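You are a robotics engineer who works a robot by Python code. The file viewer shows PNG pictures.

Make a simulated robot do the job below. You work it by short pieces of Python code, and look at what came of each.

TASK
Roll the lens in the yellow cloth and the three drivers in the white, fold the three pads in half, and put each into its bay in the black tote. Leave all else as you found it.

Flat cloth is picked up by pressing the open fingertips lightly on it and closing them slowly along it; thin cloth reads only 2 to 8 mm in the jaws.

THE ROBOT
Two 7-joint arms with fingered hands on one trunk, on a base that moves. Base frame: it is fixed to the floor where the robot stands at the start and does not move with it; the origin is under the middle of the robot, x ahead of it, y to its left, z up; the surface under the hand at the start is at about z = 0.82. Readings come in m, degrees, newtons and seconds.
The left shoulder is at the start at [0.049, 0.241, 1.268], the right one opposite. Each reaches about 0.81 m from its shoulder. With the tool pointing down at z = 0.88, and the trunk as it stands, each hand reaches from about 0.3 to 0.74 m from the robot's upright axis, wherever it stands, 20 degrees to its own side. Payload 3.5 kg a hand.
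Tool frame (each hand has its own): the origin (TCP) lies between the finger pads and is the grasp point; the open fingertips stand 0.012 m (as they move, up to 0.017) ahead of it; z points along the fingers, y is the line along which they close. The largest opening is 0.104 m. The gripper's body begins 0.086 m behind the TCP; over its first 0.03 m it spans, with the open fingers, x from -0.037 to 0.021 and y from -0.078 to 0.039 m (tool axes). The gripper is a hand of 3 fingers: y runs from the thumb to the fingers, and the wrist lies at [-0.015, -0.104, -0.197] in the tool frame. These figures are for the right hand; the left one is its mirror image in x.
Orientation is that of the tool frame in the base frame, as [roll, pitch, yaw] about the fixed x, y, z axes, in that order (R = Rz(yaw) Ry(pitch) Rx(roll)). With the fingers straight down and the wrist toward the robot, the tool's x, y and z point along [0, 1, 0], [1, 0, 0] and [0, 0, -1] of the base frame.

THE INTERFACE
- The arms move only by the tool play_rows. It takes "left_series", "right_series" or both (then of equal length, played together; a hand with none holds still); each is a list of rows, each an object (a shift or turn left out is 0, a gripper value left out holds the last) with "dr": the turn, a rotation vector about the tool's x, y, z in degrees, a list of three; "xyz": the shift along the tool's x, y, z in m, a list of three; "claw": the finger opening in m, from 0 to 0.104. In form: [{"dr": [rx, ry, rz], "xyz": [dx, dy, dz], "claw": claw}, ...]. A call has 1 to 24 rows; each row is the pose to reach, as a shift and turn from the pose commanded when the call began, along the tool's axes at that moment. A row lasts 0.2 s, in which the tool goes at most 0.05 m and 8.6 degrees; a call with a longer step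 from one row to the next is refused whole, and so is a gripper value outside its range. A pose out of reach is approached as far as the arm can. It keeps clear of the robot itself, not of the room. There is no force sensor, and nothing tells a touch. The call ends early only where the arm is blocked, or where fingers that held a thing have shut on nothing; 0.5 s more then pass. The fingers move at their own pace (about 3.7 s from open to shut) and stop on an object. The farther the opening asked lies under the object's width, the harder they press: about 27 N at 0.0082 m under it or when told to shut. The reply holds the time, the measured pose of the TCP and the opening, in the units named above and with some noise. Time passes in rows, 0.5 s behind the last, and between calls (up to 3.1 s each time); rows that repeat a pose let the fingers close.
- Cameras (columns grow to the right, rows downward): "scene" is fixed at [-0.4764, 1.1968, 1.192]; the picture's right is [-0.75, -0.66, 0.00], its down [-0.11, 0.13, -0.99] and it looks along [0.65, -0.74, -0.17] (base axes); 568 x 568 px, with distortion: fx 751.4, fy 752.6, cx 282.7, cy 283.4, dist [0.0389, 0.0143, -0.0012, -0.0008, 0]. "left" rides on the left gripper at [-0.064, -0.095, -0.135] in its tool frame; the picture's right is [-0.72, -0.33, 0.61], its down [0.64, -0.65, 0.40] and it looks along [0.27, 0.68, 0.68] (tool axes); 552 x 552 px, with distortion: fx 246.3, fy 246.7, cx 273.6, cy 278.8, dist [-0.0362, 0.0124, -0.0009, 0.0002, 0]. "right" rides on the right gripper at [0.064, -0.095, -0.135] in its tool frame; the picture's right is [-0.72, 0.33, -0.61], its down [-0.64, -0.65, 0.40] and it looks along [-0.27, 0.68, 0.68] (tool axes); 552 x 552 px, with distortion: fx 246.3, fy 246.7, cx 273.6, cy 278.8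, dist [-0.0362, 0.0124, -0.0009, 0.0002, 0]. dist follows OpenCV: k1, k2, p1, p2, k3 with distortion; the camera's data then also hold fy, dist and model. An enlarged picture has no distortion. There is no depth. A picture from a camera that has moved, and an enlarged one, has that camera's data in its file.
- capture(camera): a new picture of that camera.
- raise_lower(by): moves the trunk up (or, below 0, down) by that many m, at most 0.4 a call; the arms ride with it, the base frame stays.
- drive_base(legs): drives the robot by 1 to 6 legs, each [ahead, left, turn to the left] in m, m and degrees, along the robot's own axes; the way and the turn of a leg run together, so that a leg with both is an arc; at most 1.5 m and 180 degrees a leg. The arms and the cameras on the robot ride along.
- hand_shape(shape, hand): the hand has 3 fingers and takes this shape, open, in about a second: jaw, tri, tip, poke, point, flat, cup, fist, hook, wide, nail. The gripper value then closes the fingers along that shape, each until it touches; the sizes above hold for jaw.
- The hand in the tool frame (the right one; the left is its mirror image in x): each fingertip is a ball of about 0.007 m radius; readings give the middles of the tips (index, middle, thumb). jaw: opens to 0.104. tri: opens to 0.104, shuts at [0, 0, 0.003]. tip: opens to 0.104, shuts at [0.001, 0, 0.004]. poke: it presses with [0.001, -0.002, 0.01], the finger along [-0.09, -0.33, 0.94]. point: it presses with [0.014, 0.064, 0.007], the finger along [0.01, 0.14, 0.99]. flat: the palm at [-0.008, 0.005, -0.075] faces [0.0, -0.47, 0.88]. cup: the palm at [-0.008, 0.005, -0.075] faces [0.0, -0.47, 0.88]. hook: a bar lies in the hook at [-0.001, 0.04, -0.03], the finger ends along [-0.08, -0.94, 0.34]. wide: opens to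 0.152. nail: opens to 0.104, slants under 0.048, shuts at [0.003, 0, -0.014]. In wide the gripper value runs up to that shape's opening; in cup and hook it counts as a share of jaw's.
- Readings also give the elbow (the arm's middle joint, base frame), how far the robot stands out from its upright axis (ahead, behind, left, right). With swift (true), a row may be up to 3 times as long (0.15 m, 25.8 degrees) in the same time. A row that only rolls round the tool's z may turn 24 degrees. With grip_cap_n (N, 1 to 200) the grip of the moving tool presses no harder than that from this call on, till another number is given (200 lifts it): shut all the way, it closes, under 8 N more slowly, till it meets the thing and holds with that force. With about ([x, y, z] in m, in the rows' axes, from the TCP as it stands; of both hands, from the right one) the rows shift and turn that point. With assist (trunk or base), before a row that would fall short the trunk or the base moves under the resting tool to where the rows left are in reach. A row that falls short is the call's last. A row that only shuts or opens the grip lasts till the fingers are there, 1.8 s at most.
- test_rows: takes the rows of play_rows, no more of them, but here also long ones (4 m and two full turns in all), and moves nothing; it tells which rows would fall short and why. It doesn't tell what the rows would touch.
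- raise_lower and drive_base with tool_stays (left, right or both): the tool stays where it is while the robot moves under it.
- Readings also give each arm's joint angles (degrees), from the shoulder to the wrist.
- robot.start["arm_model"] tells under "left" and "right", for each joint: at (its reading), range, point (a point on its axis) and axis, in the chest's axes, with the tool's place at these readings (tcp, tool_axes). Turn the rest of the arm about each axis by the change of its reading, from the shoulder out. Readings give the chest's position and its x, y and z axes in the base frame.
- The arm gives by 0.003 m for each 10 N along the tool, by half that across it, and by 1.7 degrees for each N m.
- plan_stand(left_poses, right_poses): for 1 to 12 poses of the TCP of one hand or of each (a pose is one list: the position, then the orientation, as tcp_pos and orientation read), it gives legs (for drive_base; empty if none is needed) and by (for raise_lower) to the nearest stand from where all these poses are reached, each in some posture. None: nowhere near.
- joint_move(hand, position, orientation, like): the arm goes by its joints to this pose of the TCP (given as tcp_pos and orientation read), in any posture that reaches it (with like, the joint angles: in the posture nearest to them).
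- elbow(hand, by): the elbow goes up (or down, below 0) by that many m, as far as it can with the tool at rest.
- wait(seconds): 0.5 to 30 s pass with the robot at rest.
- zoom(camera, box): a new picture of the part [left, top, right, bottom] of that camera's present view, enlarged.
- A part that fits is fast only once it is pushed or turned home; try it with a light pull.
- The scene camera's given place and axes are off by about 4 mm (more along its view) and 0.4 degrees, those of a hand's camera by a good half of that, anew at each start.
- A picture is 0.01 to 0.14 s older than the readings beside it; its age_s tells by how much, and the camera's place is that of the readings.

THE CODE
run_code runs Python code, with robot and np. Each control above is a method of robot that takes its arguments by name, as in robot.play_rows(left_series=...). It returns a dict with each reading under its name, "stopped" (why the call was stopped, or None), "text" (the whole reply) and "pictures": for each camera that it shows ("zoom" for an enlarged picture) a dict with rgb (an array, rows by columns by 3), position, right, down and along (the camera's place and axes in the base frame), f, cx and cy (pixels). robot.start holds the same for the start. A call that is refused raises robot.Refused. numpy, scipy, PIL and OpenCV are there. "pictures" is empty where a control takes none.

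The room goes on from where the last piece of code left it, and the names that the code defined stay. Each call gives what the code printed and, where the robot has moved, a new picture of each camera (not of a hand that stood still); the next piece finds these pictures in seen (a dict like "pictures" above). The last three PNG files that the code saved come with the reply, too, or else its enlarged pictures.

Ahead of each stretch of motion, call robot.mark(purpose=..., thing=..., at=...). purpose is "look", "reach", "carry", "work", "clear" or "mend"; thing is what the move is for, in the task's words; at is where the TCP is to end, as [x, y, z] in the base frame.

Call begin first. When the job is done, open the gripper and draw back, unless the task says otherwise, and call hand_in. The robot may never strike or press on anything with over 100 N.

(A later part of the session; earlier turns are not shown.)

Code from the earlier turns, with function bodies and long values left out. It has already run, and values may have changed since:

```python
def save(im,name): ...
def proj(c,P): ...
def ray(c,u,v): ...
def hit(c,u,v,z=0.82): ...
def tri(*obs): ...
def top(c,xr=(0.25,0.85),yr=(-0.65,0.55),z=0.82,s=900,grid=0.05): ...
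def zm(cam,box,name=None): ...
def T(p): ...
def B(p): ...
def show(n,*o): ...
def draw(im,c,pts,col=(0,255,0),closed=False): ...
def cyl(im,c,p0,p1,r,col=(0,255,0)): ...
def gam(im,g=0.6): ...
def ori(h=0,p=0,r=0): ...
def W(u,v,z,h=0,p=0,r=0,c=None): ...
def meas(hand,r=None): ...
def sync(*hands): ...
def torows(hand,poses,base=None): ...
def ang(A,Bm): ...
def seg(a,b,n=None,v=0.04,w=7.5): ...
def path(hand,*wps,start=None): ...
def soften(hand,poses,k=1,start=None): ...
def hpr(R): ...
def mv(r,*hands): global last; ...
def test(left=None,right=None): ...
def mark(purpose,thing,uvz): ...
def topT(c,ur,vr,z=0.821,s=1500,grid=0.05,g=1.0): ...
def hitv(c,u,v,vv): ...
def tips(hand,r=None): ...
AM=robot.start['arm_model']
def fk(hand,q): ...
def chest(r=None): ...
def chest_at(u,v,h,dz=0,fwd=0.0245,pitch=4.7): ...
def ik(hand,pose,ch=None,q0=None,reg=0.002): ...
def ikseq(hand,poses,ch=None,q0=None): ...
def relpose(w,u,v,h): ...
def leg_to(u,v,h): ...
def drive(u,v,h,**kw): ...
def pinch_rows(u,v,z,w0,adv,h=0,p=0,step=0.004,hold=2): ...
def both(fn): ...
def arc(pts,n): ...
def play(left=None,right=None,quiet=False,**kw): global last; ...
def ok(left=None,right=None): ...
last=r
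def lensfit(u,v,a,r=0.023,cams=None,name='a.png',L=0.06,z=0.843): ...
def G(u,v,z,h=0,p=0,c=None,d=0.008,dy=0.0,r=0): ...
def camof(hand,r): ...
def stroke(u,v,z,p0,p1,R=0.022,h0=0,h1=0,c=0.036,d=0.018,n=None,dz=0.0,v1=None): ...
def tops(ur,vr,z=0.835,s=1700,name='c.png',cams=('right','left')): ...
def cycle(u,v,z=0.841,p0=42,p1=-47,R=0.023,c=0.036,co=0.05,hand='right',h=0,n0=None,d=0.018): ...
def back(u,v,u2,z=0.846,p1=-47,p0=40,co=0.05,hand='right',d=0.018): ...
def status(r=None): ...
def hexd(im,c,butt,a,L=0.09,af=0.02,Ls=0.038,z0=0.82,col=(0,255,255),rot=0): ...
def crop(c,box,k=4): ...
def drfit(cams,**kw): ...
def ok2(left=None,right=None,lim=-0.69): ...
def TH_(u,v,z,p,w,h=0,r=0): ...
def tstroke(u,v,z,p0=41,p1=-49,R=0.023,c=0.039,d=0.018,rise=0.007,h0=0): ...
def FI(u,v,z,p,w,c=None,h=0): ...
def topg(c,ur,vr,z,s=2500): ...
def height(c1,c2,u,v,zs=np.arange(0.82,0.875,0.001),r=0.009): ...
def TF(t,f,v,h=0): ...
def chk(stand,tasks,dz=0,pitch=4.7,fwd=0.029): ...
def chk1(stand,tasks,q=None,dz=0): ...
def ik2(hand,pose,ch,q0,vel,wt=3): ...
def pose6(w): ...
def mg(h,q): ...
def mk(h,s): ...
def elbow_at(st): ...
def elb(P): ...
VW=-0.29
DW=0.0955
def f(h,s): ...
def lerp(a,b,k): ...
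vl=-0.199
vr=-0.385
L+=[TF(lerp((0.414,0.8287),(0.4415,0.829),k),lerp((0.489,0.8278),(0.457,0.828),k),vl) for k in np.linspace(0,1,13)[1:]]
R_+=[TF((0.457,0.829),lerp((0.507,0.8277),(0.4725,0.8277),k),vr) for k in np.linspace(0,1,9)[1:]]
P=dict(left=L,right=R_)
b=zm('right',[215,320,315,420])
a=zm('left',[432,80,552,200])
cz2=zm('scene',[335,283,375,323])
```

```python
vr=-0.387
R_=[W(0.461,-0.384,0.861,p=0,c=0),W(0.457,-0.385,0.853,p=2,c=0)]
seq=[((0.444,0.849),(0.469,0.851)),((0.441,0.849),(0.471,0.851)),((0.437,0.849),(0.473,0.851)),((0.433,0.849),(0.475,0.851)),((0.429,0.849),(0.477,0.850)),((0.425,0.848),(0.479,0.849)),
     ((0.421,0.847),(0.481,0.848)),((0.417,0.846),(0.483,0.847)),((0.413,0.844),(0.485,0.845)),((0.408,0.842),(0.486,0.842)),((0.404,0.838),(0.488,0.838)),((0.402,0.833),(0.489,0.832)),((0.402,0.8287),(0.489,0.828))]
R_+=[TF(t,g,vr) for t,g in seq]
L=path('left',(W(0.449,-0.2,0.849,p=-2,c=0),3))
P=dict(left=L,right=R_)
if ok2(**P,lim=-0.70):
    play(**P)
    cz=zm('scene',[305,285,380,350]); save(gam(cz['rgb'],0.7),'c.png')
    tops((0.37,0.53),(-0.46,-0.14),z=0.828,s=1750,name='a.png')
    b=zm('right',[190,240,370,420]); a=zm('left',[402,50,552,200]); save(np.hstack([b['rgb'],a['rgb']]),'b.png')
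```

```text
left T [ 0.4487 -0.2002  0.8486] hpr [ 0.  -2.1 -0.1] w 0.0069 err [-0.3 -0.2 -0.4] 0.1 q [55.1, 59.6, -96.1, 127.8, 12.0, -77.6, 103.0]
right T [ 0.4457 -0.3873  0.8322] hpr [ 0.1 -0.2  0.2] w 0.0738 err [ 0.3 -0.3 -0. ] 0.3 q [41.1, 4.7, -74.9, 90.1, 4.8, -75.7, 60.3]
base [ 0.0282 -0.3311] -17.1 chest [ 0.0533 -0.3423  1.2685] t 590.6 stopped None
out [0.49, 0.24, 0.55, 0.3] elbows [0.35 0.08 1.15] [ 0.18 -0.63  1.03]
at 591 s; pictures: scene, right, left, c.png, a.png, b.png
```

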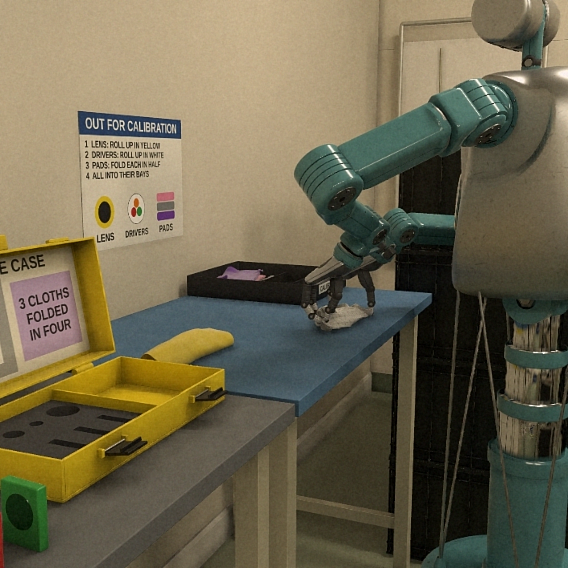

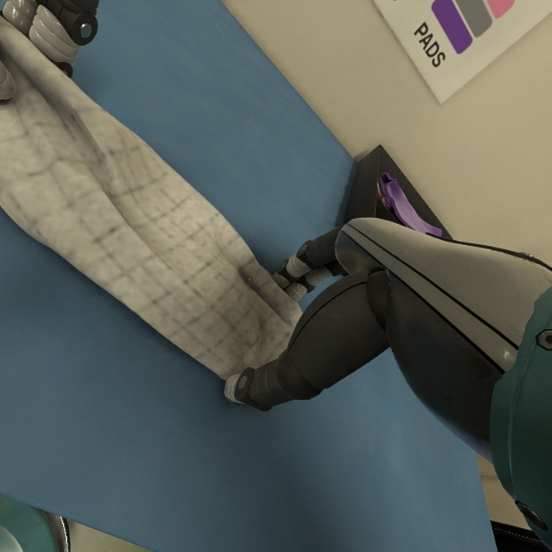

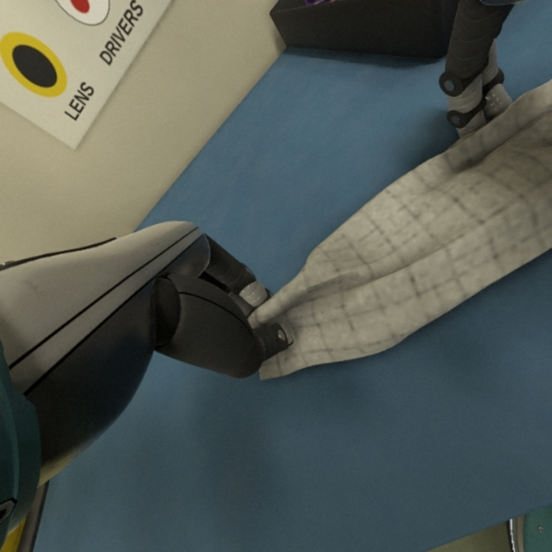

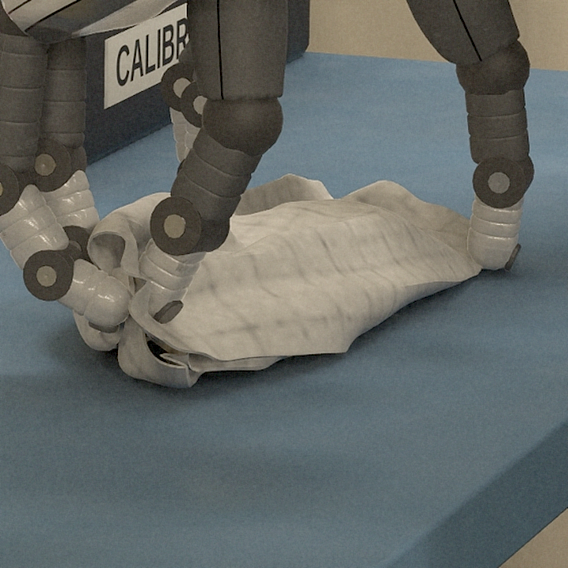

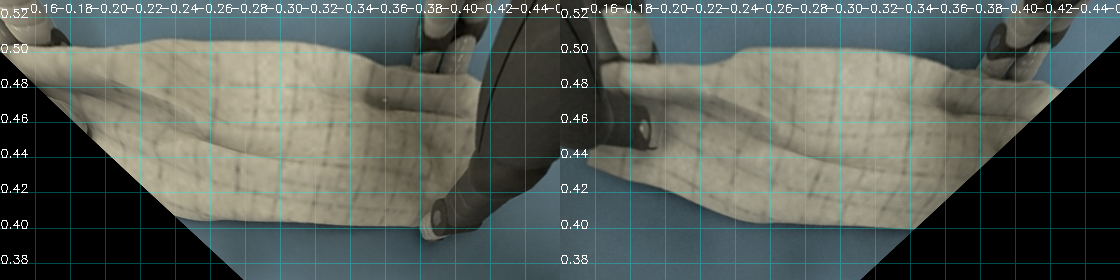

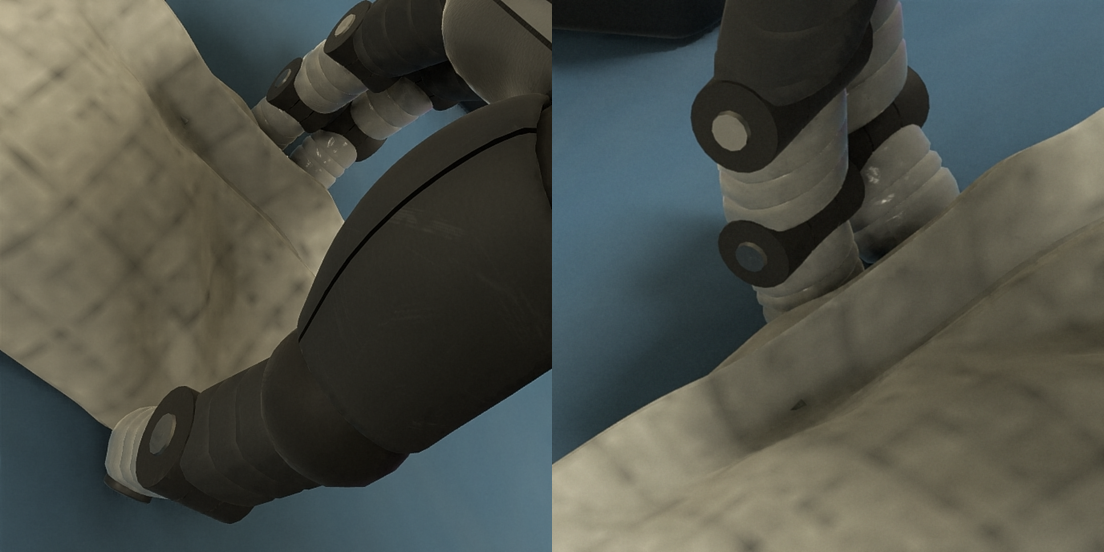

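```python
R_=[TF(lerp((0.402,0.8287),(0.4385,0.829),k),lerp((0.489,0.828),(0.454,0.828),k),vr) for k in np.linspace(0,1,15)[1:]]
uc=0.4462; e=W(uc,vr,0.8318,p=-2,c=0); R_+=[e,e]
L=[W(0.449,-0.2,0.849,p=-2,c=0)]*len(R_)
for z,d in[(0.839,0.0005),(0.849,0.001),(0.86,0.0015),(0.872,0.002),(0.882,0.002)]:
    R_.append(W(uc,vr+d,z,p=-2,c=0)); L.append(W(0.449,-0.2-d/2,max(z,0.849),p=-2,c=0))
P=dict(left=L,right=R_)
if ok2(**P,lim=-0.70):
    play(**P,grip_cap_n=25)
    cz=zm('scene',[305,275,380,350]); save(gam(cz['rgb'],0.7),'c.png')
    a=zm('left',[200,220,420,440]); b=zm('right',[130,220,350,440])
    save(np.hstack([a['rgb'],b['rgb']]),'b.png')
```

```text
left T [ 0.4488 -0.2009  0.8819] hpr [ 0.  -2.  -0.2] w 0.0069 err [-0.2  0.1 -0.1] 0.2 q [57.7, 61.8, -93.7, 132.9, 16.3, -81.0, 100.8]
right T [ 0.4465 -0.3851  0.8815] hpr [ 0.1 -1.8  0. ] w 0.005 err [ 0.3 -0.1 -0.5] 0.2 q [44.9, 3.9, -72.3, 95.7, 10.1, -84.4, 58.3]
base [ 0.0282 -0.3311] -17.1 chest [ 0.0534 -0.3423  1.2687] t 596.7 stopped None
out [0.47, 0.24, 0.55, 0.3] elbows [0.35 0.08 1.16] [ 0.2  -0.63  1.04]
at 598 s; pictures: scene, right, left, c.png, b.png
```

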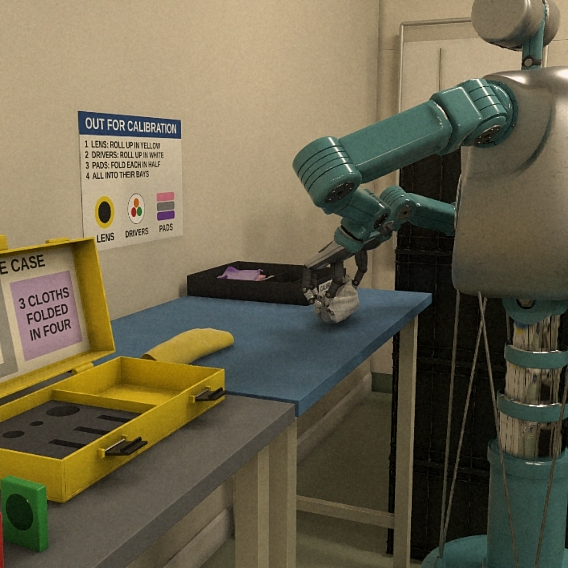

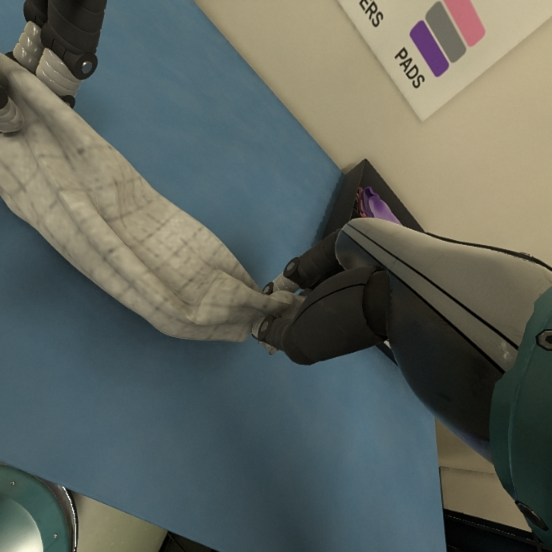

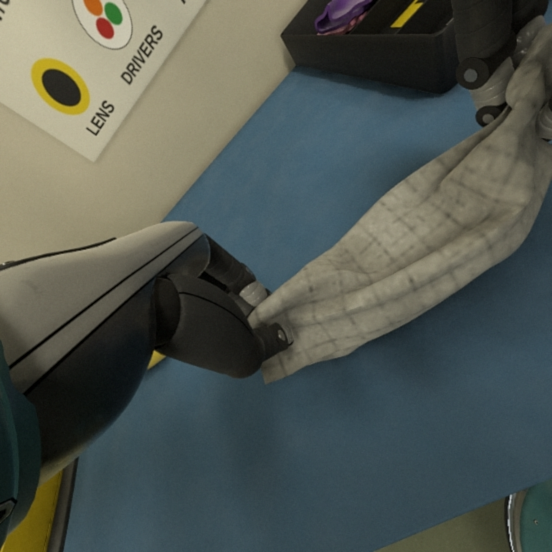

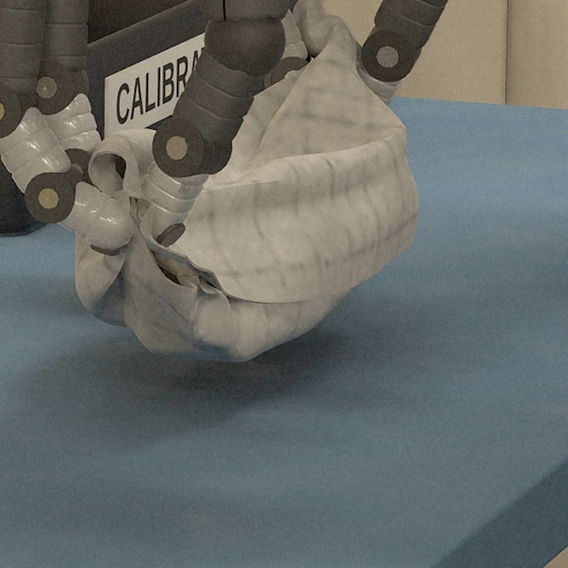

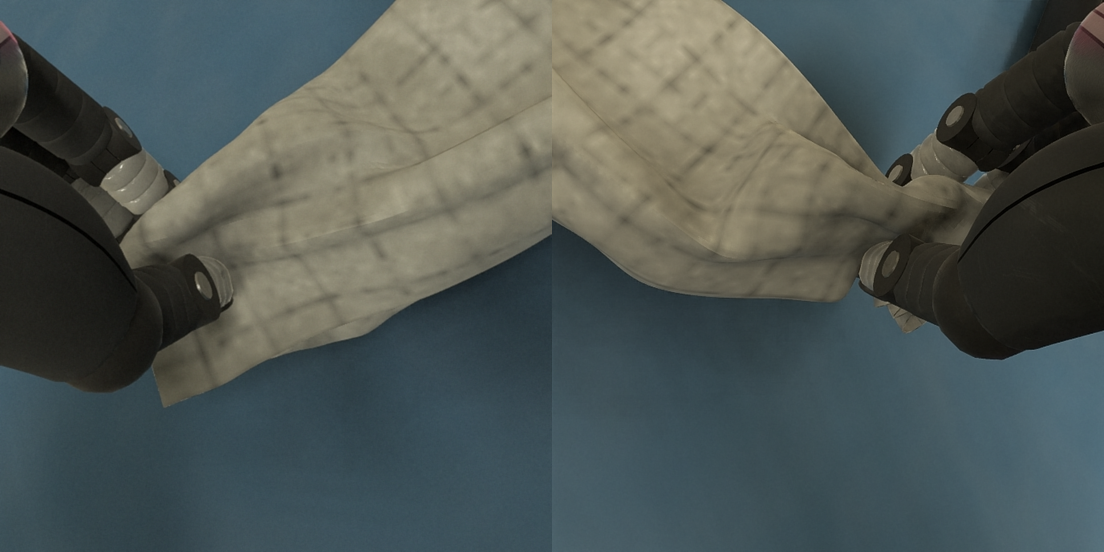

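```python
DW2=0.092
mark('carry','drivers roll',[0.622,-0.585,0.875])
P=both(lambda h,s: soften(h,path(h,(W(0.455,-0.298+s*DW2,0.935,p=-1,c=0),3),(W(0.51,-0.36+s*DW2,0.958,p=0,c=0),4),(W(0.55,-0.43+s*DW2,0.958,p=1,c=0),3)),k=2))
print(elb(P['right']))
if ok2(**P,lim=-0.68):
    play(**P)
    mv(robot.elbow(hand='right',by=-0.07))
    cz=zm('scene',[285,235,365,315]); save(gam(cz['rgb'],0.7),'c.png')
    tops((0.47,0.65),(-0.59,-0.27),z=0.925,s=1750,name='a.png')
```

```text
[(-0.633, 97, np.float64(0.0)), (-0.634, 99, np.float64(0.0)), (-0.638, 99, np.float64(0.0)), (-0.644, 99, np.float64(0.0)), (-0.652, 98, np.float64(0.0)), (-0.66, 96, np.float64(0.0)), (-0.669, 95, np.float64(0.0)), (-0.679, 93, np.float64(0.0)), (-0.689, 90, np.float64(0.0)), (-0.698, 87, np.float64(0.0))]
elbow would be at -0.6976837172342137
at 598 s; pictures: scene
```

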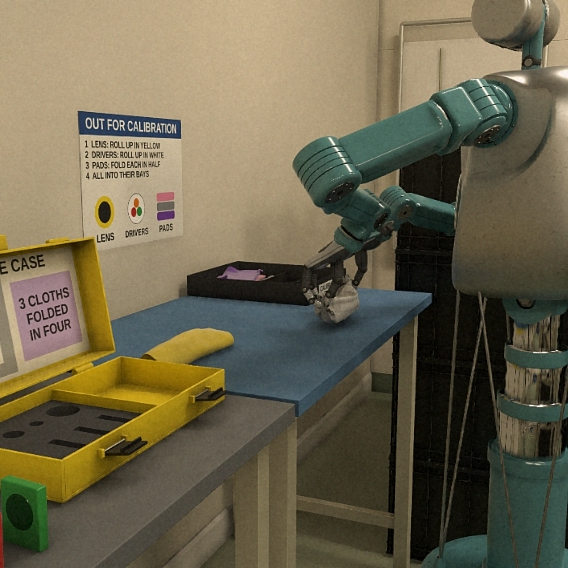

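```python
P=both(lambda h,s: soften(h,path(h,(W(0.455,-0.298+s*DW2,0.935,p=-1,c=0),3),(W(0.51,-0.35+s*DW2,0.958,p=0,c=0),3),(W(0.555,-0.41+s*DW2,0.958,p=1,c=0),3)),k=2))
if ok2(**P,lim=-0.695):
    play(**P)
    mv(robot.elbow(hand='right',by=-0.09))
    cz=zm('scene',[280,235,360,315]); save(gam(cz['rgb'],0.7),'c.png')
    tops((0.47,0.65),(-0.57,-0.25),z=0.925,s=1750,name='a.png')
```

```text
left T [ 0.5552 -0.318   0.9576] hpr [0.  0.6 0.1] w 0.0069 err [ 0.2 -0.  -0.4] 0.4 q [71.8, 39.5, -84.1, 111.7, 32.7, -88.0, 90.1]
right T [ 0.556 -0.502  0.958] hpr [ 0.2  0.8 -0.2] w 0.0004 err [1. 0. 0.] 0.3 q [57.7, 10.5, -59.0, 85.2, 25.5, -76.6, 40.7]
base [ 0.0282 -0.3311] -17.1 chest [ 0.0534 -0.3423  1.2686] t 600.4 stopped None
out [0.61, 0.24, 0.47, 0.34] elbows [ 0.42 -0.03  1.17] [ 0.23 -0.68  1.1 ]
left T [ 0.5547 -0.3179  0.9574] hpr [-0.1  0.7  0. ] w 0.0069 err [0. 0. 0.] 0.0 q [71.7, 39.7, -84.1, 112.0, 32.6, -87.9, 90.2]
right T [ 0.5559 -0.502   0.9576] hpr [ 0.2  0.8 -0.1] w 0.0004 err [0. 0. 0.] 0.0 q [41.4, -6.0, -30.8, 85.2, 4.0, -83.0, 16.3]
base [ 0.0282 -0.3311] -17.1 chest [ 0.0535 -0.3426  1.2685] t 602.0 stopped None
out [0.61, 0.24, 0.47, 0.3] elbows [ 0.42 -0.02  1.17] [ 0.2  -0.59  1.04]
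at 602 s; pictures: scene, right, left, c.png, a.png
```

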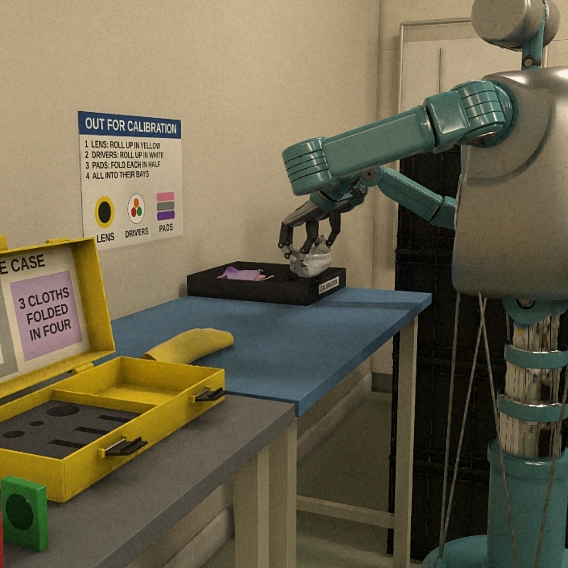

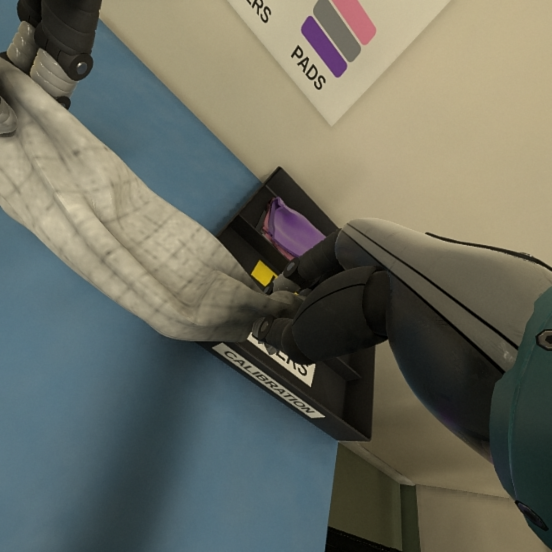

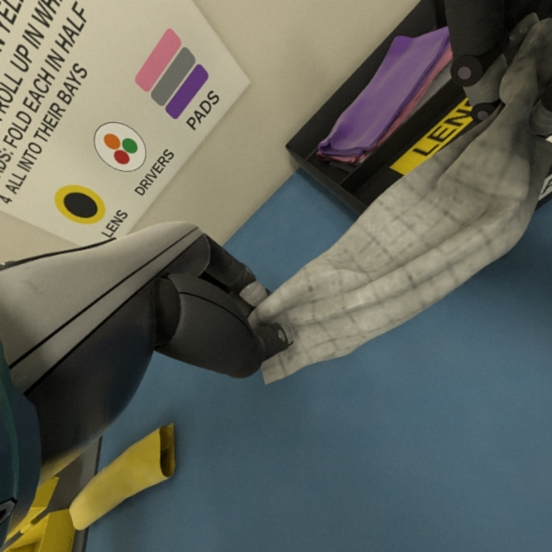

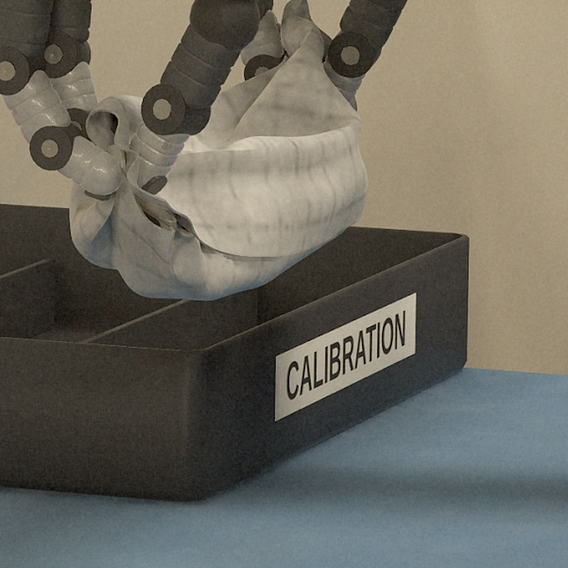

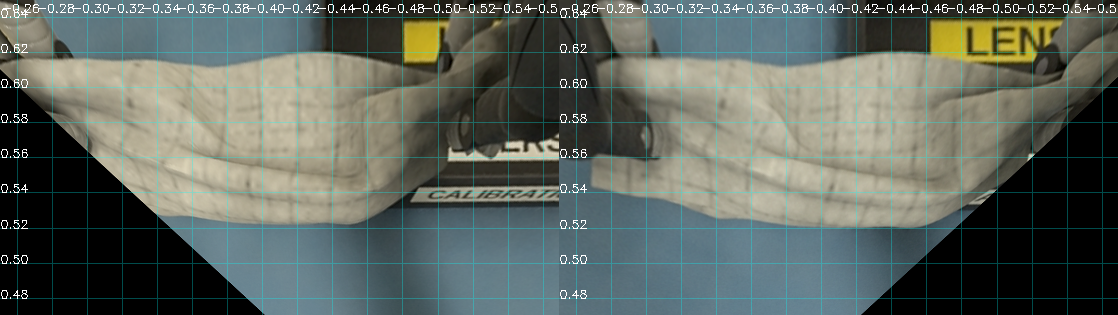

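```python
VD=-0.582
P=both(lambda h,s: soften(h,path(h,(W(0.61,VD+0.03+s*DW2,0.957,p=2,c=0),4),(W(0.615,VD+s*DW2,0.945,p=2,c=0),2))))
print(elb(P['right']))
if ok2(**P,lim=-0.68):
    play(**P)
    cz=zm('scene',[275,230,355,310]); save(gam(cz['rgb'],0.7),'c.png')
    tops((0.53,0.73),(-0.76,-0.41),z=0.876,s=1600,name='a.png')
    tops((0.53,0.73),(-0.76,-0.41),z=0.86,s=1600,name='b.png')
```

```text
[(-0.611, 82, np.float64(0.0)), (-0.627, 78, np.float64(0.0)), (-0.642, 72, np.float64(0.0)), (-0.654, 67, np.float64(0.0)), (-0.662, 63, np.float64(0.0)), (-0.667, 60, np.float64(0.0))]
left T [ 0.6158 -0.4899  0.9449] hpr [ 0.2  2.2 -0.1] w 0.0067 err [ 0.8  0.1 -0.1] 0.3 q [75.6, 4.0, -84.6, 63.8, 32.1, -78.2, 83.3]
right T [ 0.6146 -0.674   0.9449] hpr [-0.2  2.1  0. ] w 0.0004 err [-0.4 -0.  -0.1] 0.2 q [56.6, 11.7, -33.1, 60.4, 29.8, -63.3, 5.2]
base [ 0.0282 -0.3311] -17.1 chest [ 0.0534 -0.342   1.2694] t 603.9 stopped None
out [0.72, 0.24, 0.3, 0.36] elbows [ 0.42 -0.21  1.17] [ 0.23 -0.7   1.1 ]
at 604 s; pictures: scene, right, left, c.png, a.png, b.png
```

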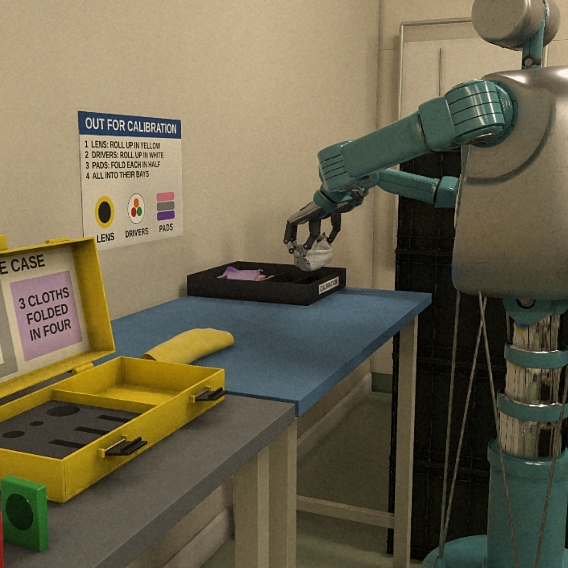

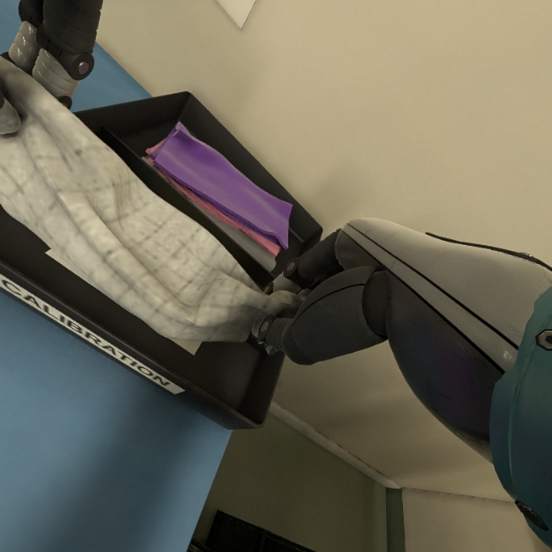

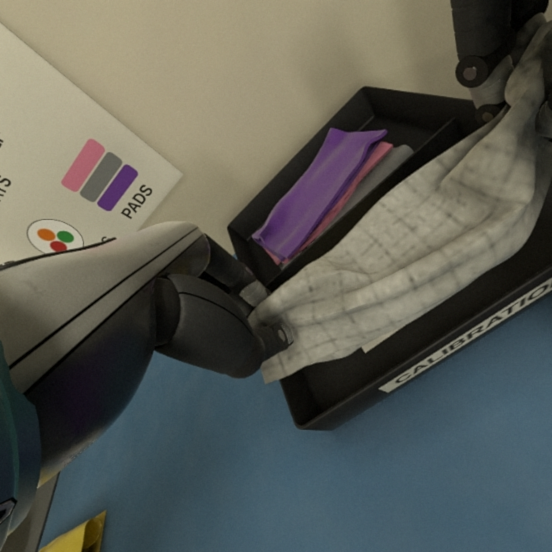

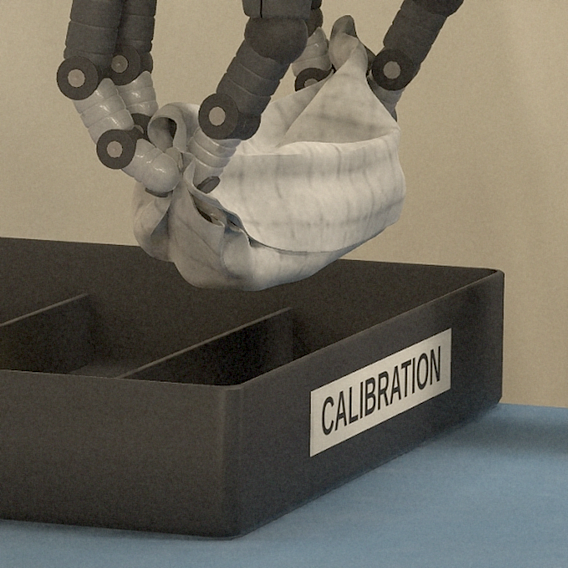

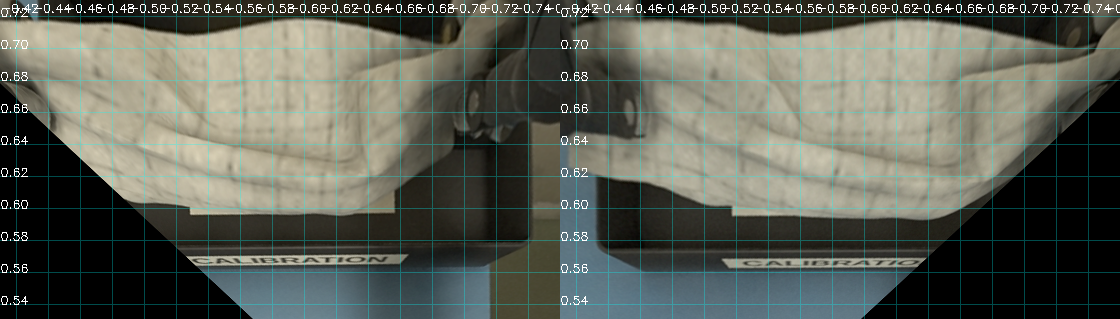

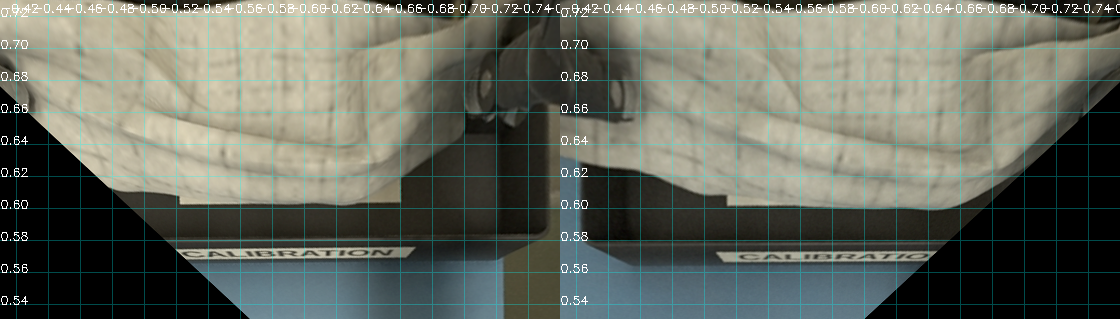

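```python
P=both(lambda h,s: [W(u,VD+s*(DW2-d),z,p=2,c=0) for u,z,d in[(0.618,0.93,0),(0.619,0.913,0),(0.619,0.897,0),(0.618,0.884,0),(0.618,0.874,0),(0.618,0.866,0),(0.618,0.859,0)]])
if ok2(**P,lim=-0.705):
    play(**P)
    cz=zm('scene',[275,245,355,310]); save(gam(cz['rgb'],0.7),'c.png')
    tops((0.55,0.75),(-0.76,-0.41),z=0.85,s=1600,name='a.png')
```

```text
left T [ 0.6191 -0.4897  0.8594] hpr [ 0.2  2.2 -0.1] w 0.0069 err [1.1 0.3 0.4] 0.3 q [67.8, -1.5, -86.6, 48.6, 26.3, -66.1, 83.7]
right T [ 0.6178 -0.674   0.8595] hpr [-0.2  2.2  0. ] w 0.0004 err [-0.2  0.   0.5] 0.3 q [54.8, 7.1, -33.7, 43.3, 29.8, -47.7, -0.6]
base [ 0.0282 -0.3311] -17.1 chest [ 0.0532 -0.3423  1.2694] t 605.8 stopped None
out [0.72, 0.24, 0.3, 0.33] elbows [ 0.39 -0.23  1.13] [ 0.23 -0.67  1.09]
at 606 s; pictures: scene, right, left, c.png, a.png
```

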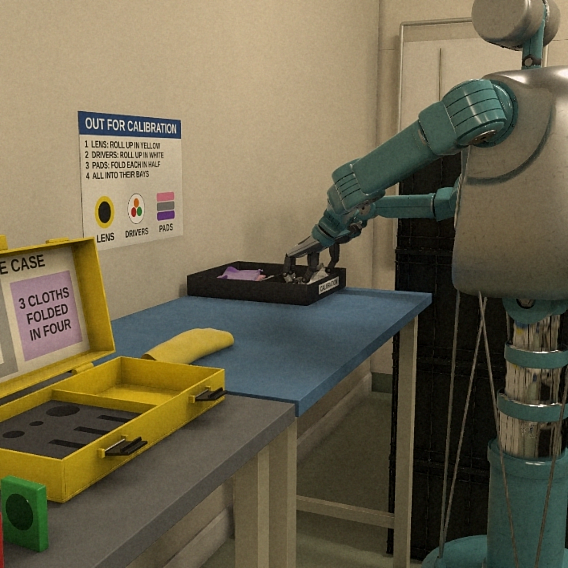

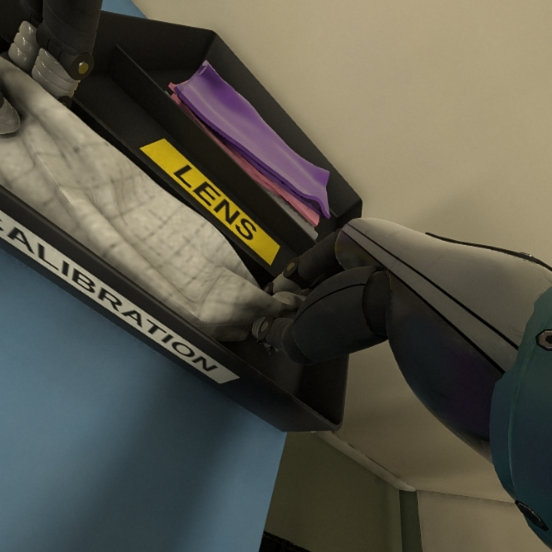

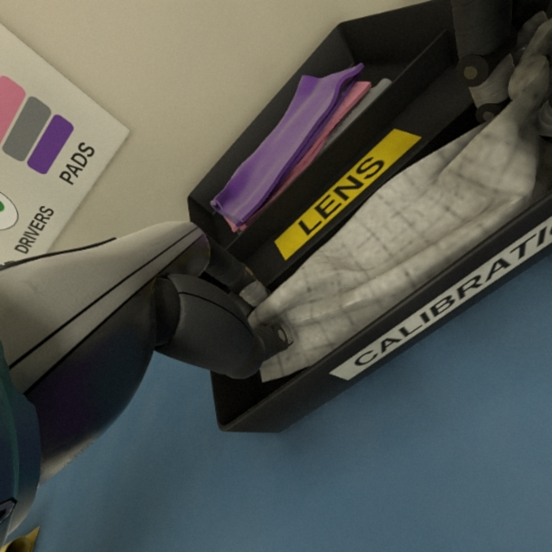

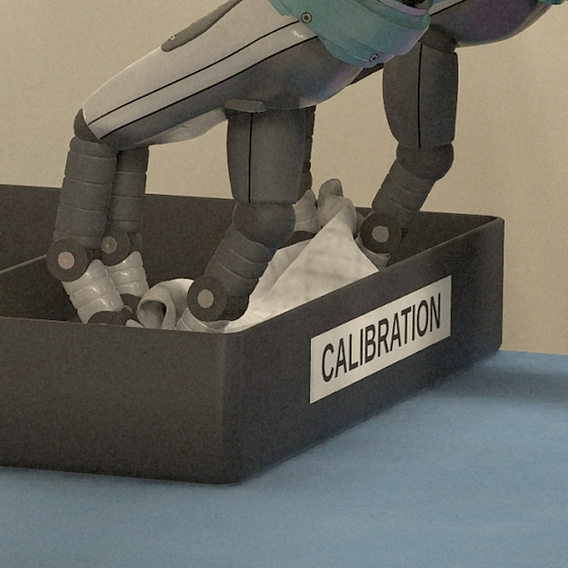

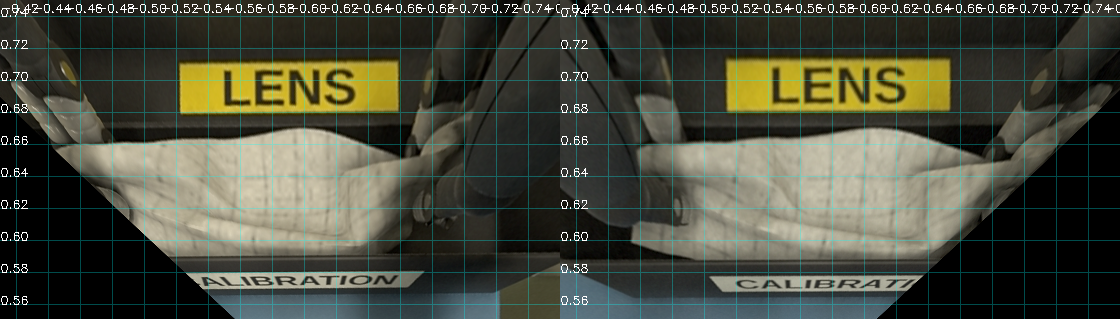

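```python
mark('clear','drivers roll',[0.615,VD,0.95])
def f(h,s):
    return [W(u,VD+s*(DW2+d),z,p=p,c=c) for u,z,d,p,c in[(0.618,0.853,0,2,0),(0.618,0.852,0,2,0.013),(0.618,0.852,0,1,0.018),(0.618,0.853,0,0,0.023),(0.618,0.857,0.001,0,0.028),(0.618,0.868,0.003,0,0.033),(0.618,0.89,0.005,0,0.038),(0.617,0.92,0.003,0,0.043),(0.615,0.95,-0.004,0,0.048)]]
P=both(f)
if ok2(**P,lim=-0.705):
    play(**P)
    cz=zm('scene',[275,245,355,310]); save(gam(cz['rgb'],0.7),'c.png')
    tops((0.55,0.75),(-0.76,-0.41),z=0.84,s=1600,name='a.png')
```

```text
left T [ 0.6157 -0.494   0.9503] hpr [0.2 0.2 0. ] w 0.0451 err [ 0.7 -0.   0.3] 0.3 q [76.0, 2.8, -82.6, 61.6, 33.8, -78.6, 80.5]
right T [ 0.6144 -0.6702  0.9501] hpr [-0.2  0.2  0. ] w 0.0451 err [-0.6 -0.2  0.1] 0.3 q [58.1, 10.4, -32.6, 59.0, 29.4, -66.0, 5.0]
base [ 0.0282 -0.3311] -17.1 chest [ 0.0533 -0.3424  1.2687] t 608.2 stopped None
out [0.73, 0.24, 0.3, 0.35] elbows [ 0.41 -0.22  1.17] [ 0.23 -0.69  1.11]
at 608 s; pictures: scene, right, left, c.png, a.png
```

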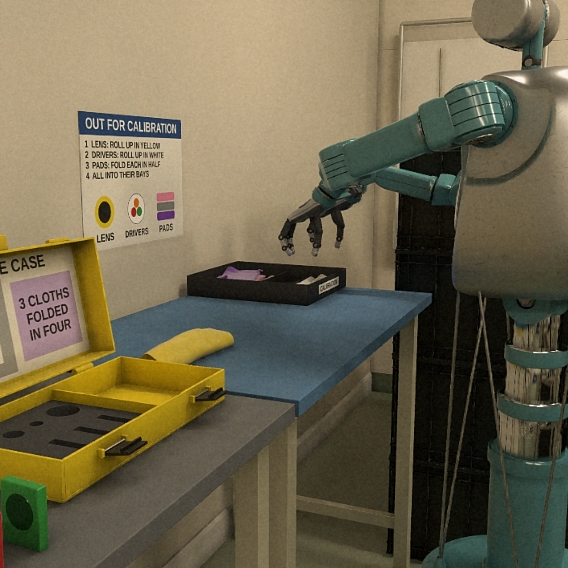

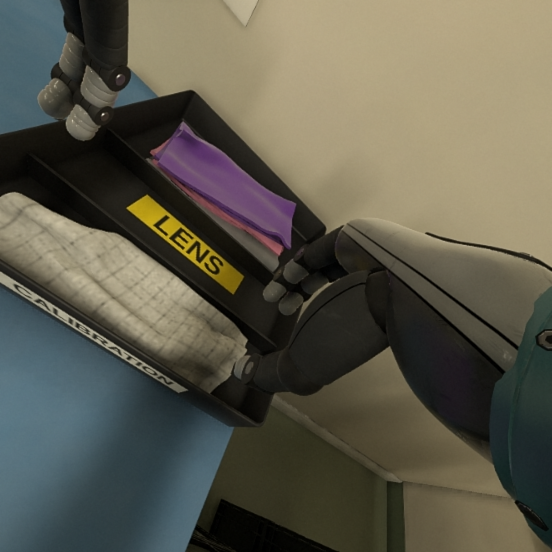

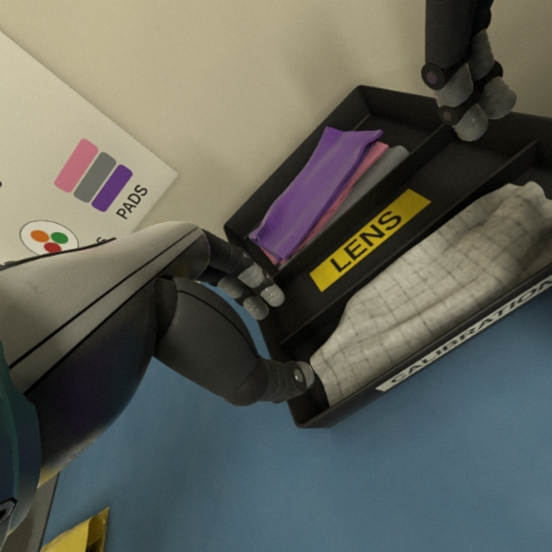

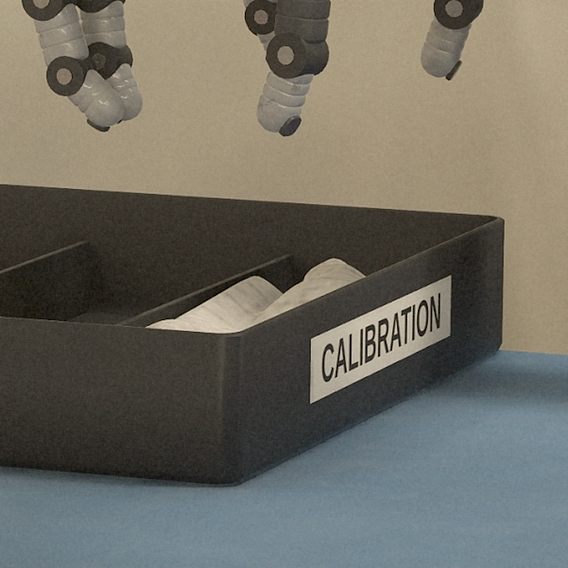

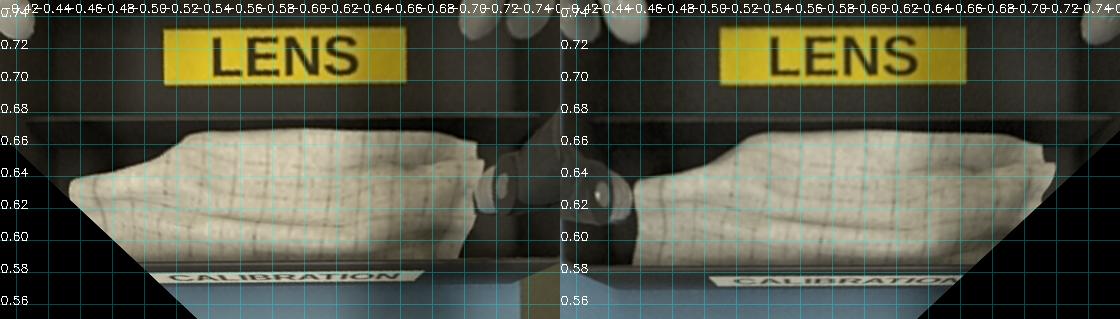

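```python
cz=zm('scene',[135,300,245,385],'c.png')
def chkh(st,tasks,hand):
    ch=chest_at(*st,fwd=0.029); q=last[hand+'_joint angles']; rg=np.array(AM[hand]['range'])
    for n,w in tasks:
        q,e,a,el=ik(hand,w,ch,q); print('  ',hand,n,round(e,4),round(a,1),np.round(el,2),np.round(q),round(np.min(np.minimum(q-rg[:,0],rg[:,1]-q))))
for st in[(0.10,0.02,0),(0.10,-0.03,8),(0.09,0.06,0)]:
    print(st); chkh(st,[('mid',W(0.68,0.0,0.96,h=5)),('above',W(0.612,0.118,0.94)),('grip',W(0.612,0.118,0.853)),('up',W(0.62,0.09,0.99))],'right')
    chkh(st,[('mid',W(0.62,0.17,0.98,h=5)),('park',W(0.50,0.31,1.0,h=0,p=10))],'left')
for st in[(0.15,-0.40,0),(0.15,-0.33,-8),(0.14,-0.28,-14)]:
    print(st); chkh(st,[('above',W(0.72,-0.587,0.98)),('in',W(0.712,-0.587,0.857))],'right')
```

```text
(0.1, 0.02, 0)
   right mid 0.0 0.0 [ 0.38 -0.2   1.07] [ 49.  -1. -40.  79.   7. -84.  35.] 22
   right above 0.0 0.0 [ 0.35 -0.12  1.07] [ 46. -16. -50.  73.  -7. -88.  52.] 7
   right grip 0.0 0.0 [ 0.33 -0.12  1.05] [ 42. -16. -53.  61. -10. -74.  57.] 7
   right up 0.0 0.0 [ 0.36 -0.13  1.07] [ 49. -13. -47.  81.  -4. -96.  47.] 10
   left mid 0.0 0.0 [0.39 0.43 1.18] [ 74.  38. -82. 108.  38. -81.  77.] 34
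   left park 0.0 0.0 [0.21 0.55 1.24] [ 68.  82. -86. 142.  22. -63.  79.] 2
(0.1, -0.03, 8)
   right mid 0.0 0.0 [ 0.4  -0.22  1.06] [ 47.   1. -38.  82.   3. -88.  40.] 24
   right above 0.0 0.0 [ 0.37 -0.13  1.07] [ 47. -16. -48.  71. -10. -90.  56.] 7
   right grip 0.0 0.0 [ 0.36 -0.13  1.06] [ 43. -16. -50.  58. -12. -76.  62.] 7
   right up 0.0 0.0 [ 0.39 -0.15  1.08] [ 49. -13. -45.  80.  -7. -98.  52.] 10
   left mid 0.0 0.0 [0.34 0.4  1.19] [ 76.  35. -82. 102.  40. -74.  68.] 41
   left park 0.0 0.0 [0.16 0.51 1.23] [ 70.  77. -84. 133.  30. -54.  67.] 11
(0.09, 0.06, 0)
   right mid 0.0 0.0 [ 0.37 -0.18  1.07] [ 49.   4. -37.  81.  10. -83.  32.] 27
   right above 0.0 0.0 [ 0.34 -0.11  1.05] [ 44. -10. -48.  79.  -5. -89.  48.] 13
   right grip 0.0 0.0 [ 0.32 -0.11  1.04] [ 40. -10. -50.  68.  -8. -74.  53.] 13
   right up 0.0 0.0 [ 0.36 -0.12  1.07] [ 48.  -8. -44.  86.  -1. -96.  44.] 15
   left mid 0.0 0.0 [0.4  0.43 1.18] [ 75.  31. -83. 103.  37. -83.  78.] 32
   left park 0.0 0.0 [0.25 0.58 1.22] [ 68.  72. -85. 142.  22. -72.  82.] 2
(0.15, -0.4, 0)
   right above 0.0 0.0 [ 0.4  -0.73  1.05] [ 42.  19. -27.  97.  17. -89.  28.] 26
   right in 0.0 0.0 [ 0.36 -0.72  1.02] [ 32.  18. -30.  86.  11. -69.  30.] 41
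(0.15, -0.33, -8)
   right above 0.0 0.0 [ 0.37 -0.68  1.07] [ 48.  18. -29.  87.  23. -82.  20.] 33
   right in 0.0 0.0 [ 0.34 -0.67  1.04] [ 39.  17. -32.  76.  19. -63.  19.] 40
(0.14, -0.28, -14)
   right above 0.0 0.0 [ 0.35 -0.64  1.1 ] [ 55.  14. -31.  73.  28. -75.  12.] 37
   right in 0.0 0.0 [ 0.33 -0.62  1.06] [ 47.  12. -34.  61.  25. -57.   9.] 35
at 608 s; pictures: c.png
```

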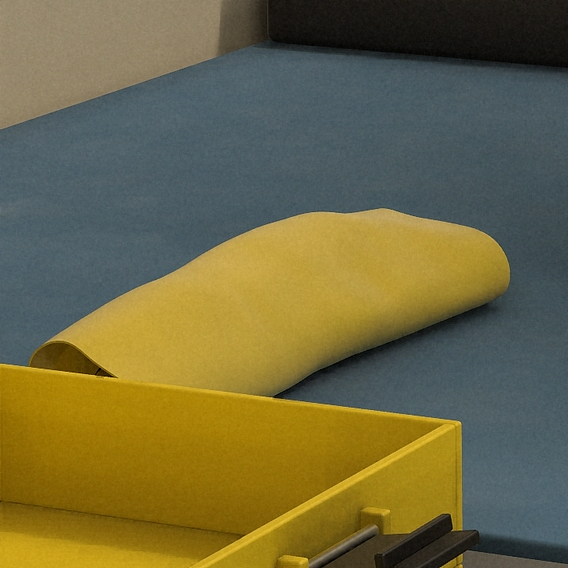

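```python
mark('reach','lens roll',[0.612,0.118,0.925])
drive(0.095,0.06,0); sync('left','right')
R_=soften('right',path('right',(W(0.63,0.09,0.95,p=0,c=0.085),6),(W(0.612,0.118,0.925,p=0,c=0.085),2)))
R_=[(p,R,min(0.085,0.048+0.0055*(i+1))) for i,(p,R,c) in enumerate(R_)]
L=soften('left',path('left',(W(0.585,0.21,0.99,h=5,p=3,c=0.048),4),(W(0.525,0.275,1.01,h=0,p=5,c=0.048),4)))
if ok(left=L,right=R_):
    play(left=L,right=R_)
    tops((0.54,0.72),(-0.04,0.28),z=0.85,s=1750,name='a.png')
    cz=zm('scene',[115,260,245,385],'c.png')
```

```text
leg [0.007979448494158855, 0.39817436444084486, 17.1]
left T [0.7063 0.0748 0.9505] hpr [17.   0.2  0. ] w 0.0454 err [0. 0. 0.] 0.0 q [76.0, 2.8, -82.6, 61.6, 33.9, -78.7, 80.5]
right T [ 0.756  -0.0943  0.9501] hpr [16.7  0.2  0. ] w 0.0461 err [0. 0. 0.] 0.0 q [58.1, 10.4, -32.6, 59.0, 29.5, -66.0, 4.9]
base [0.0957 0.0585] -0.6 chest [0.1243 0.0572 1.2687] t 611.0 stopped None
out [0.73, 0.24, 0.3, 0.35] elbows [0.43 0.28 1.17] [ 0.4  -0.23  1.11]
left T [0.5247 0.2746 1.0099] hpr [-0.2  5.1  0.1] w 0.0455 err [-0.3 -0.4 -0.1] 0.2 q [71.9, 62.6, -81.4, 137.2, 33.2, -79.2, 78.4]
right T [0.6118 0.1182 0.925 ] hpr [-0.1  0.1  0. ] w 0.0874 err [-0.2  0.2  0. ] 0.1 q [52.9, -4.1, -63.0, 78.3, 8.1, -86.9, 62.1]
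base [0.0957 0.0588] -0.6 chest [0.1244 0.057  1.2681] t 613.1 stopped None
out [0.59, 0.24, 0.56, 0.3] elbows [0.3  0.55 1.21] [ 0.37 -0.14  1.08]
at 613 s; pictures: scene, right, left, a.png, c.png
```

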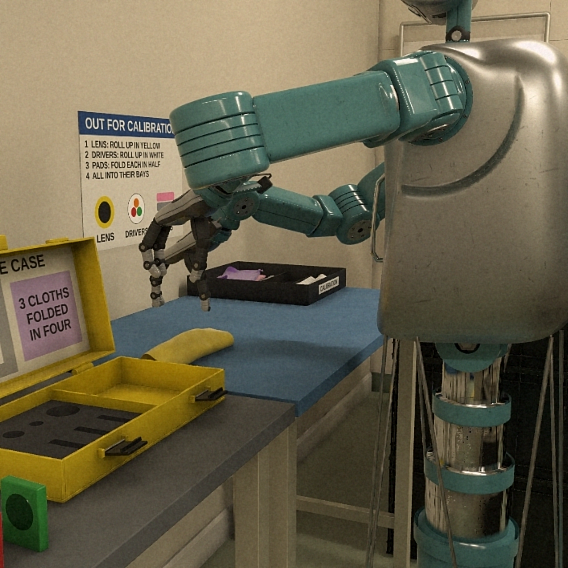

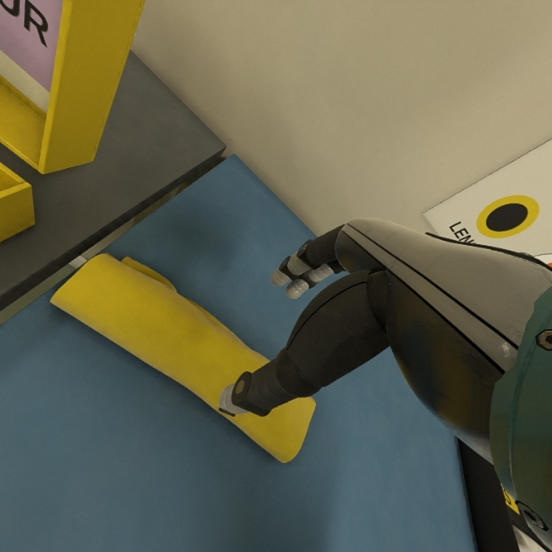

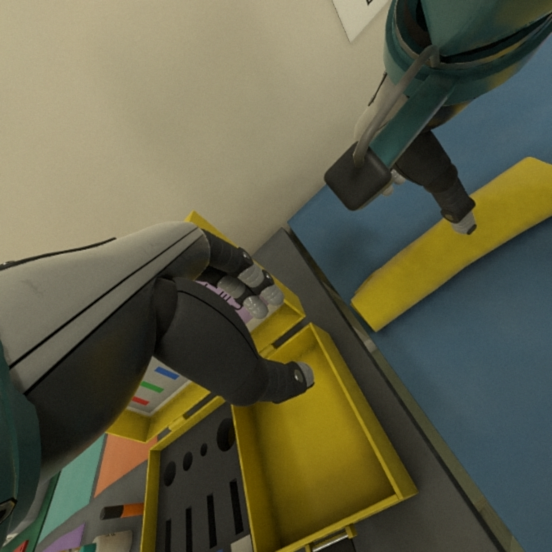

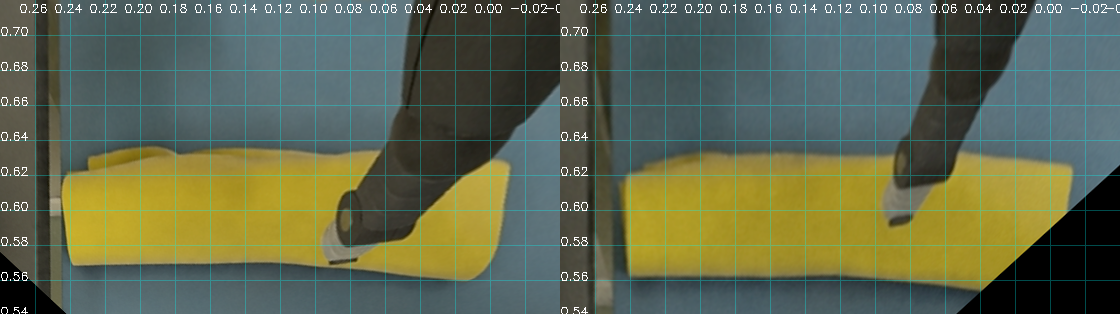

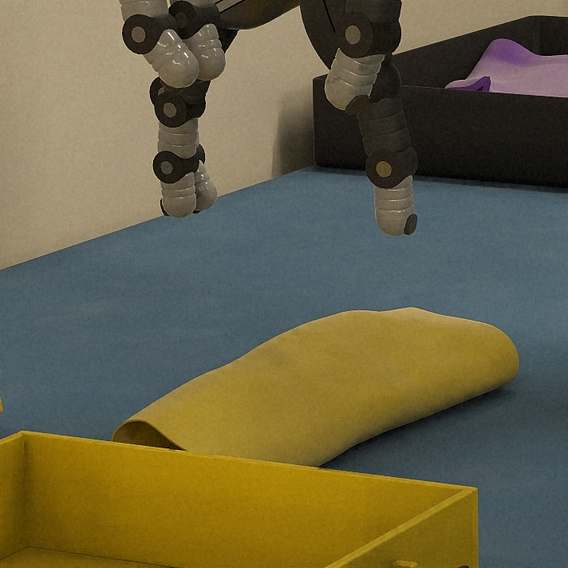

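```python
from PIL import Image,ImageDraw
cz=zm('scene',[140,305,240,375]); im=Image.fromarray(gam(cz['rgb'],0.8).astype('uint8')); d=ImageDraw.Draw(im)
rz=zm('right',[40,230,330,520]); im2=Image.fromarray(rz['rgb'].astype('uint8')); d2=ImageDraw.Draw(im2)
for c_,dd in((cz,d),(rz,d2)):
    for v in(0.08,0.118,0.156):
        pts=[tuple(proj(c_,B([0.603+0.028*np.cos(a),v,0.848+0.028*np.sin(a)]))) for a in np.linspace(0,2*np.pi,40)]
        dd.line(pts,fill=(255,0,0),width=1)
im.save('c.png'); im2.save('b.png')
```

```text
at 613 s; pictures: c.png, b.png
```

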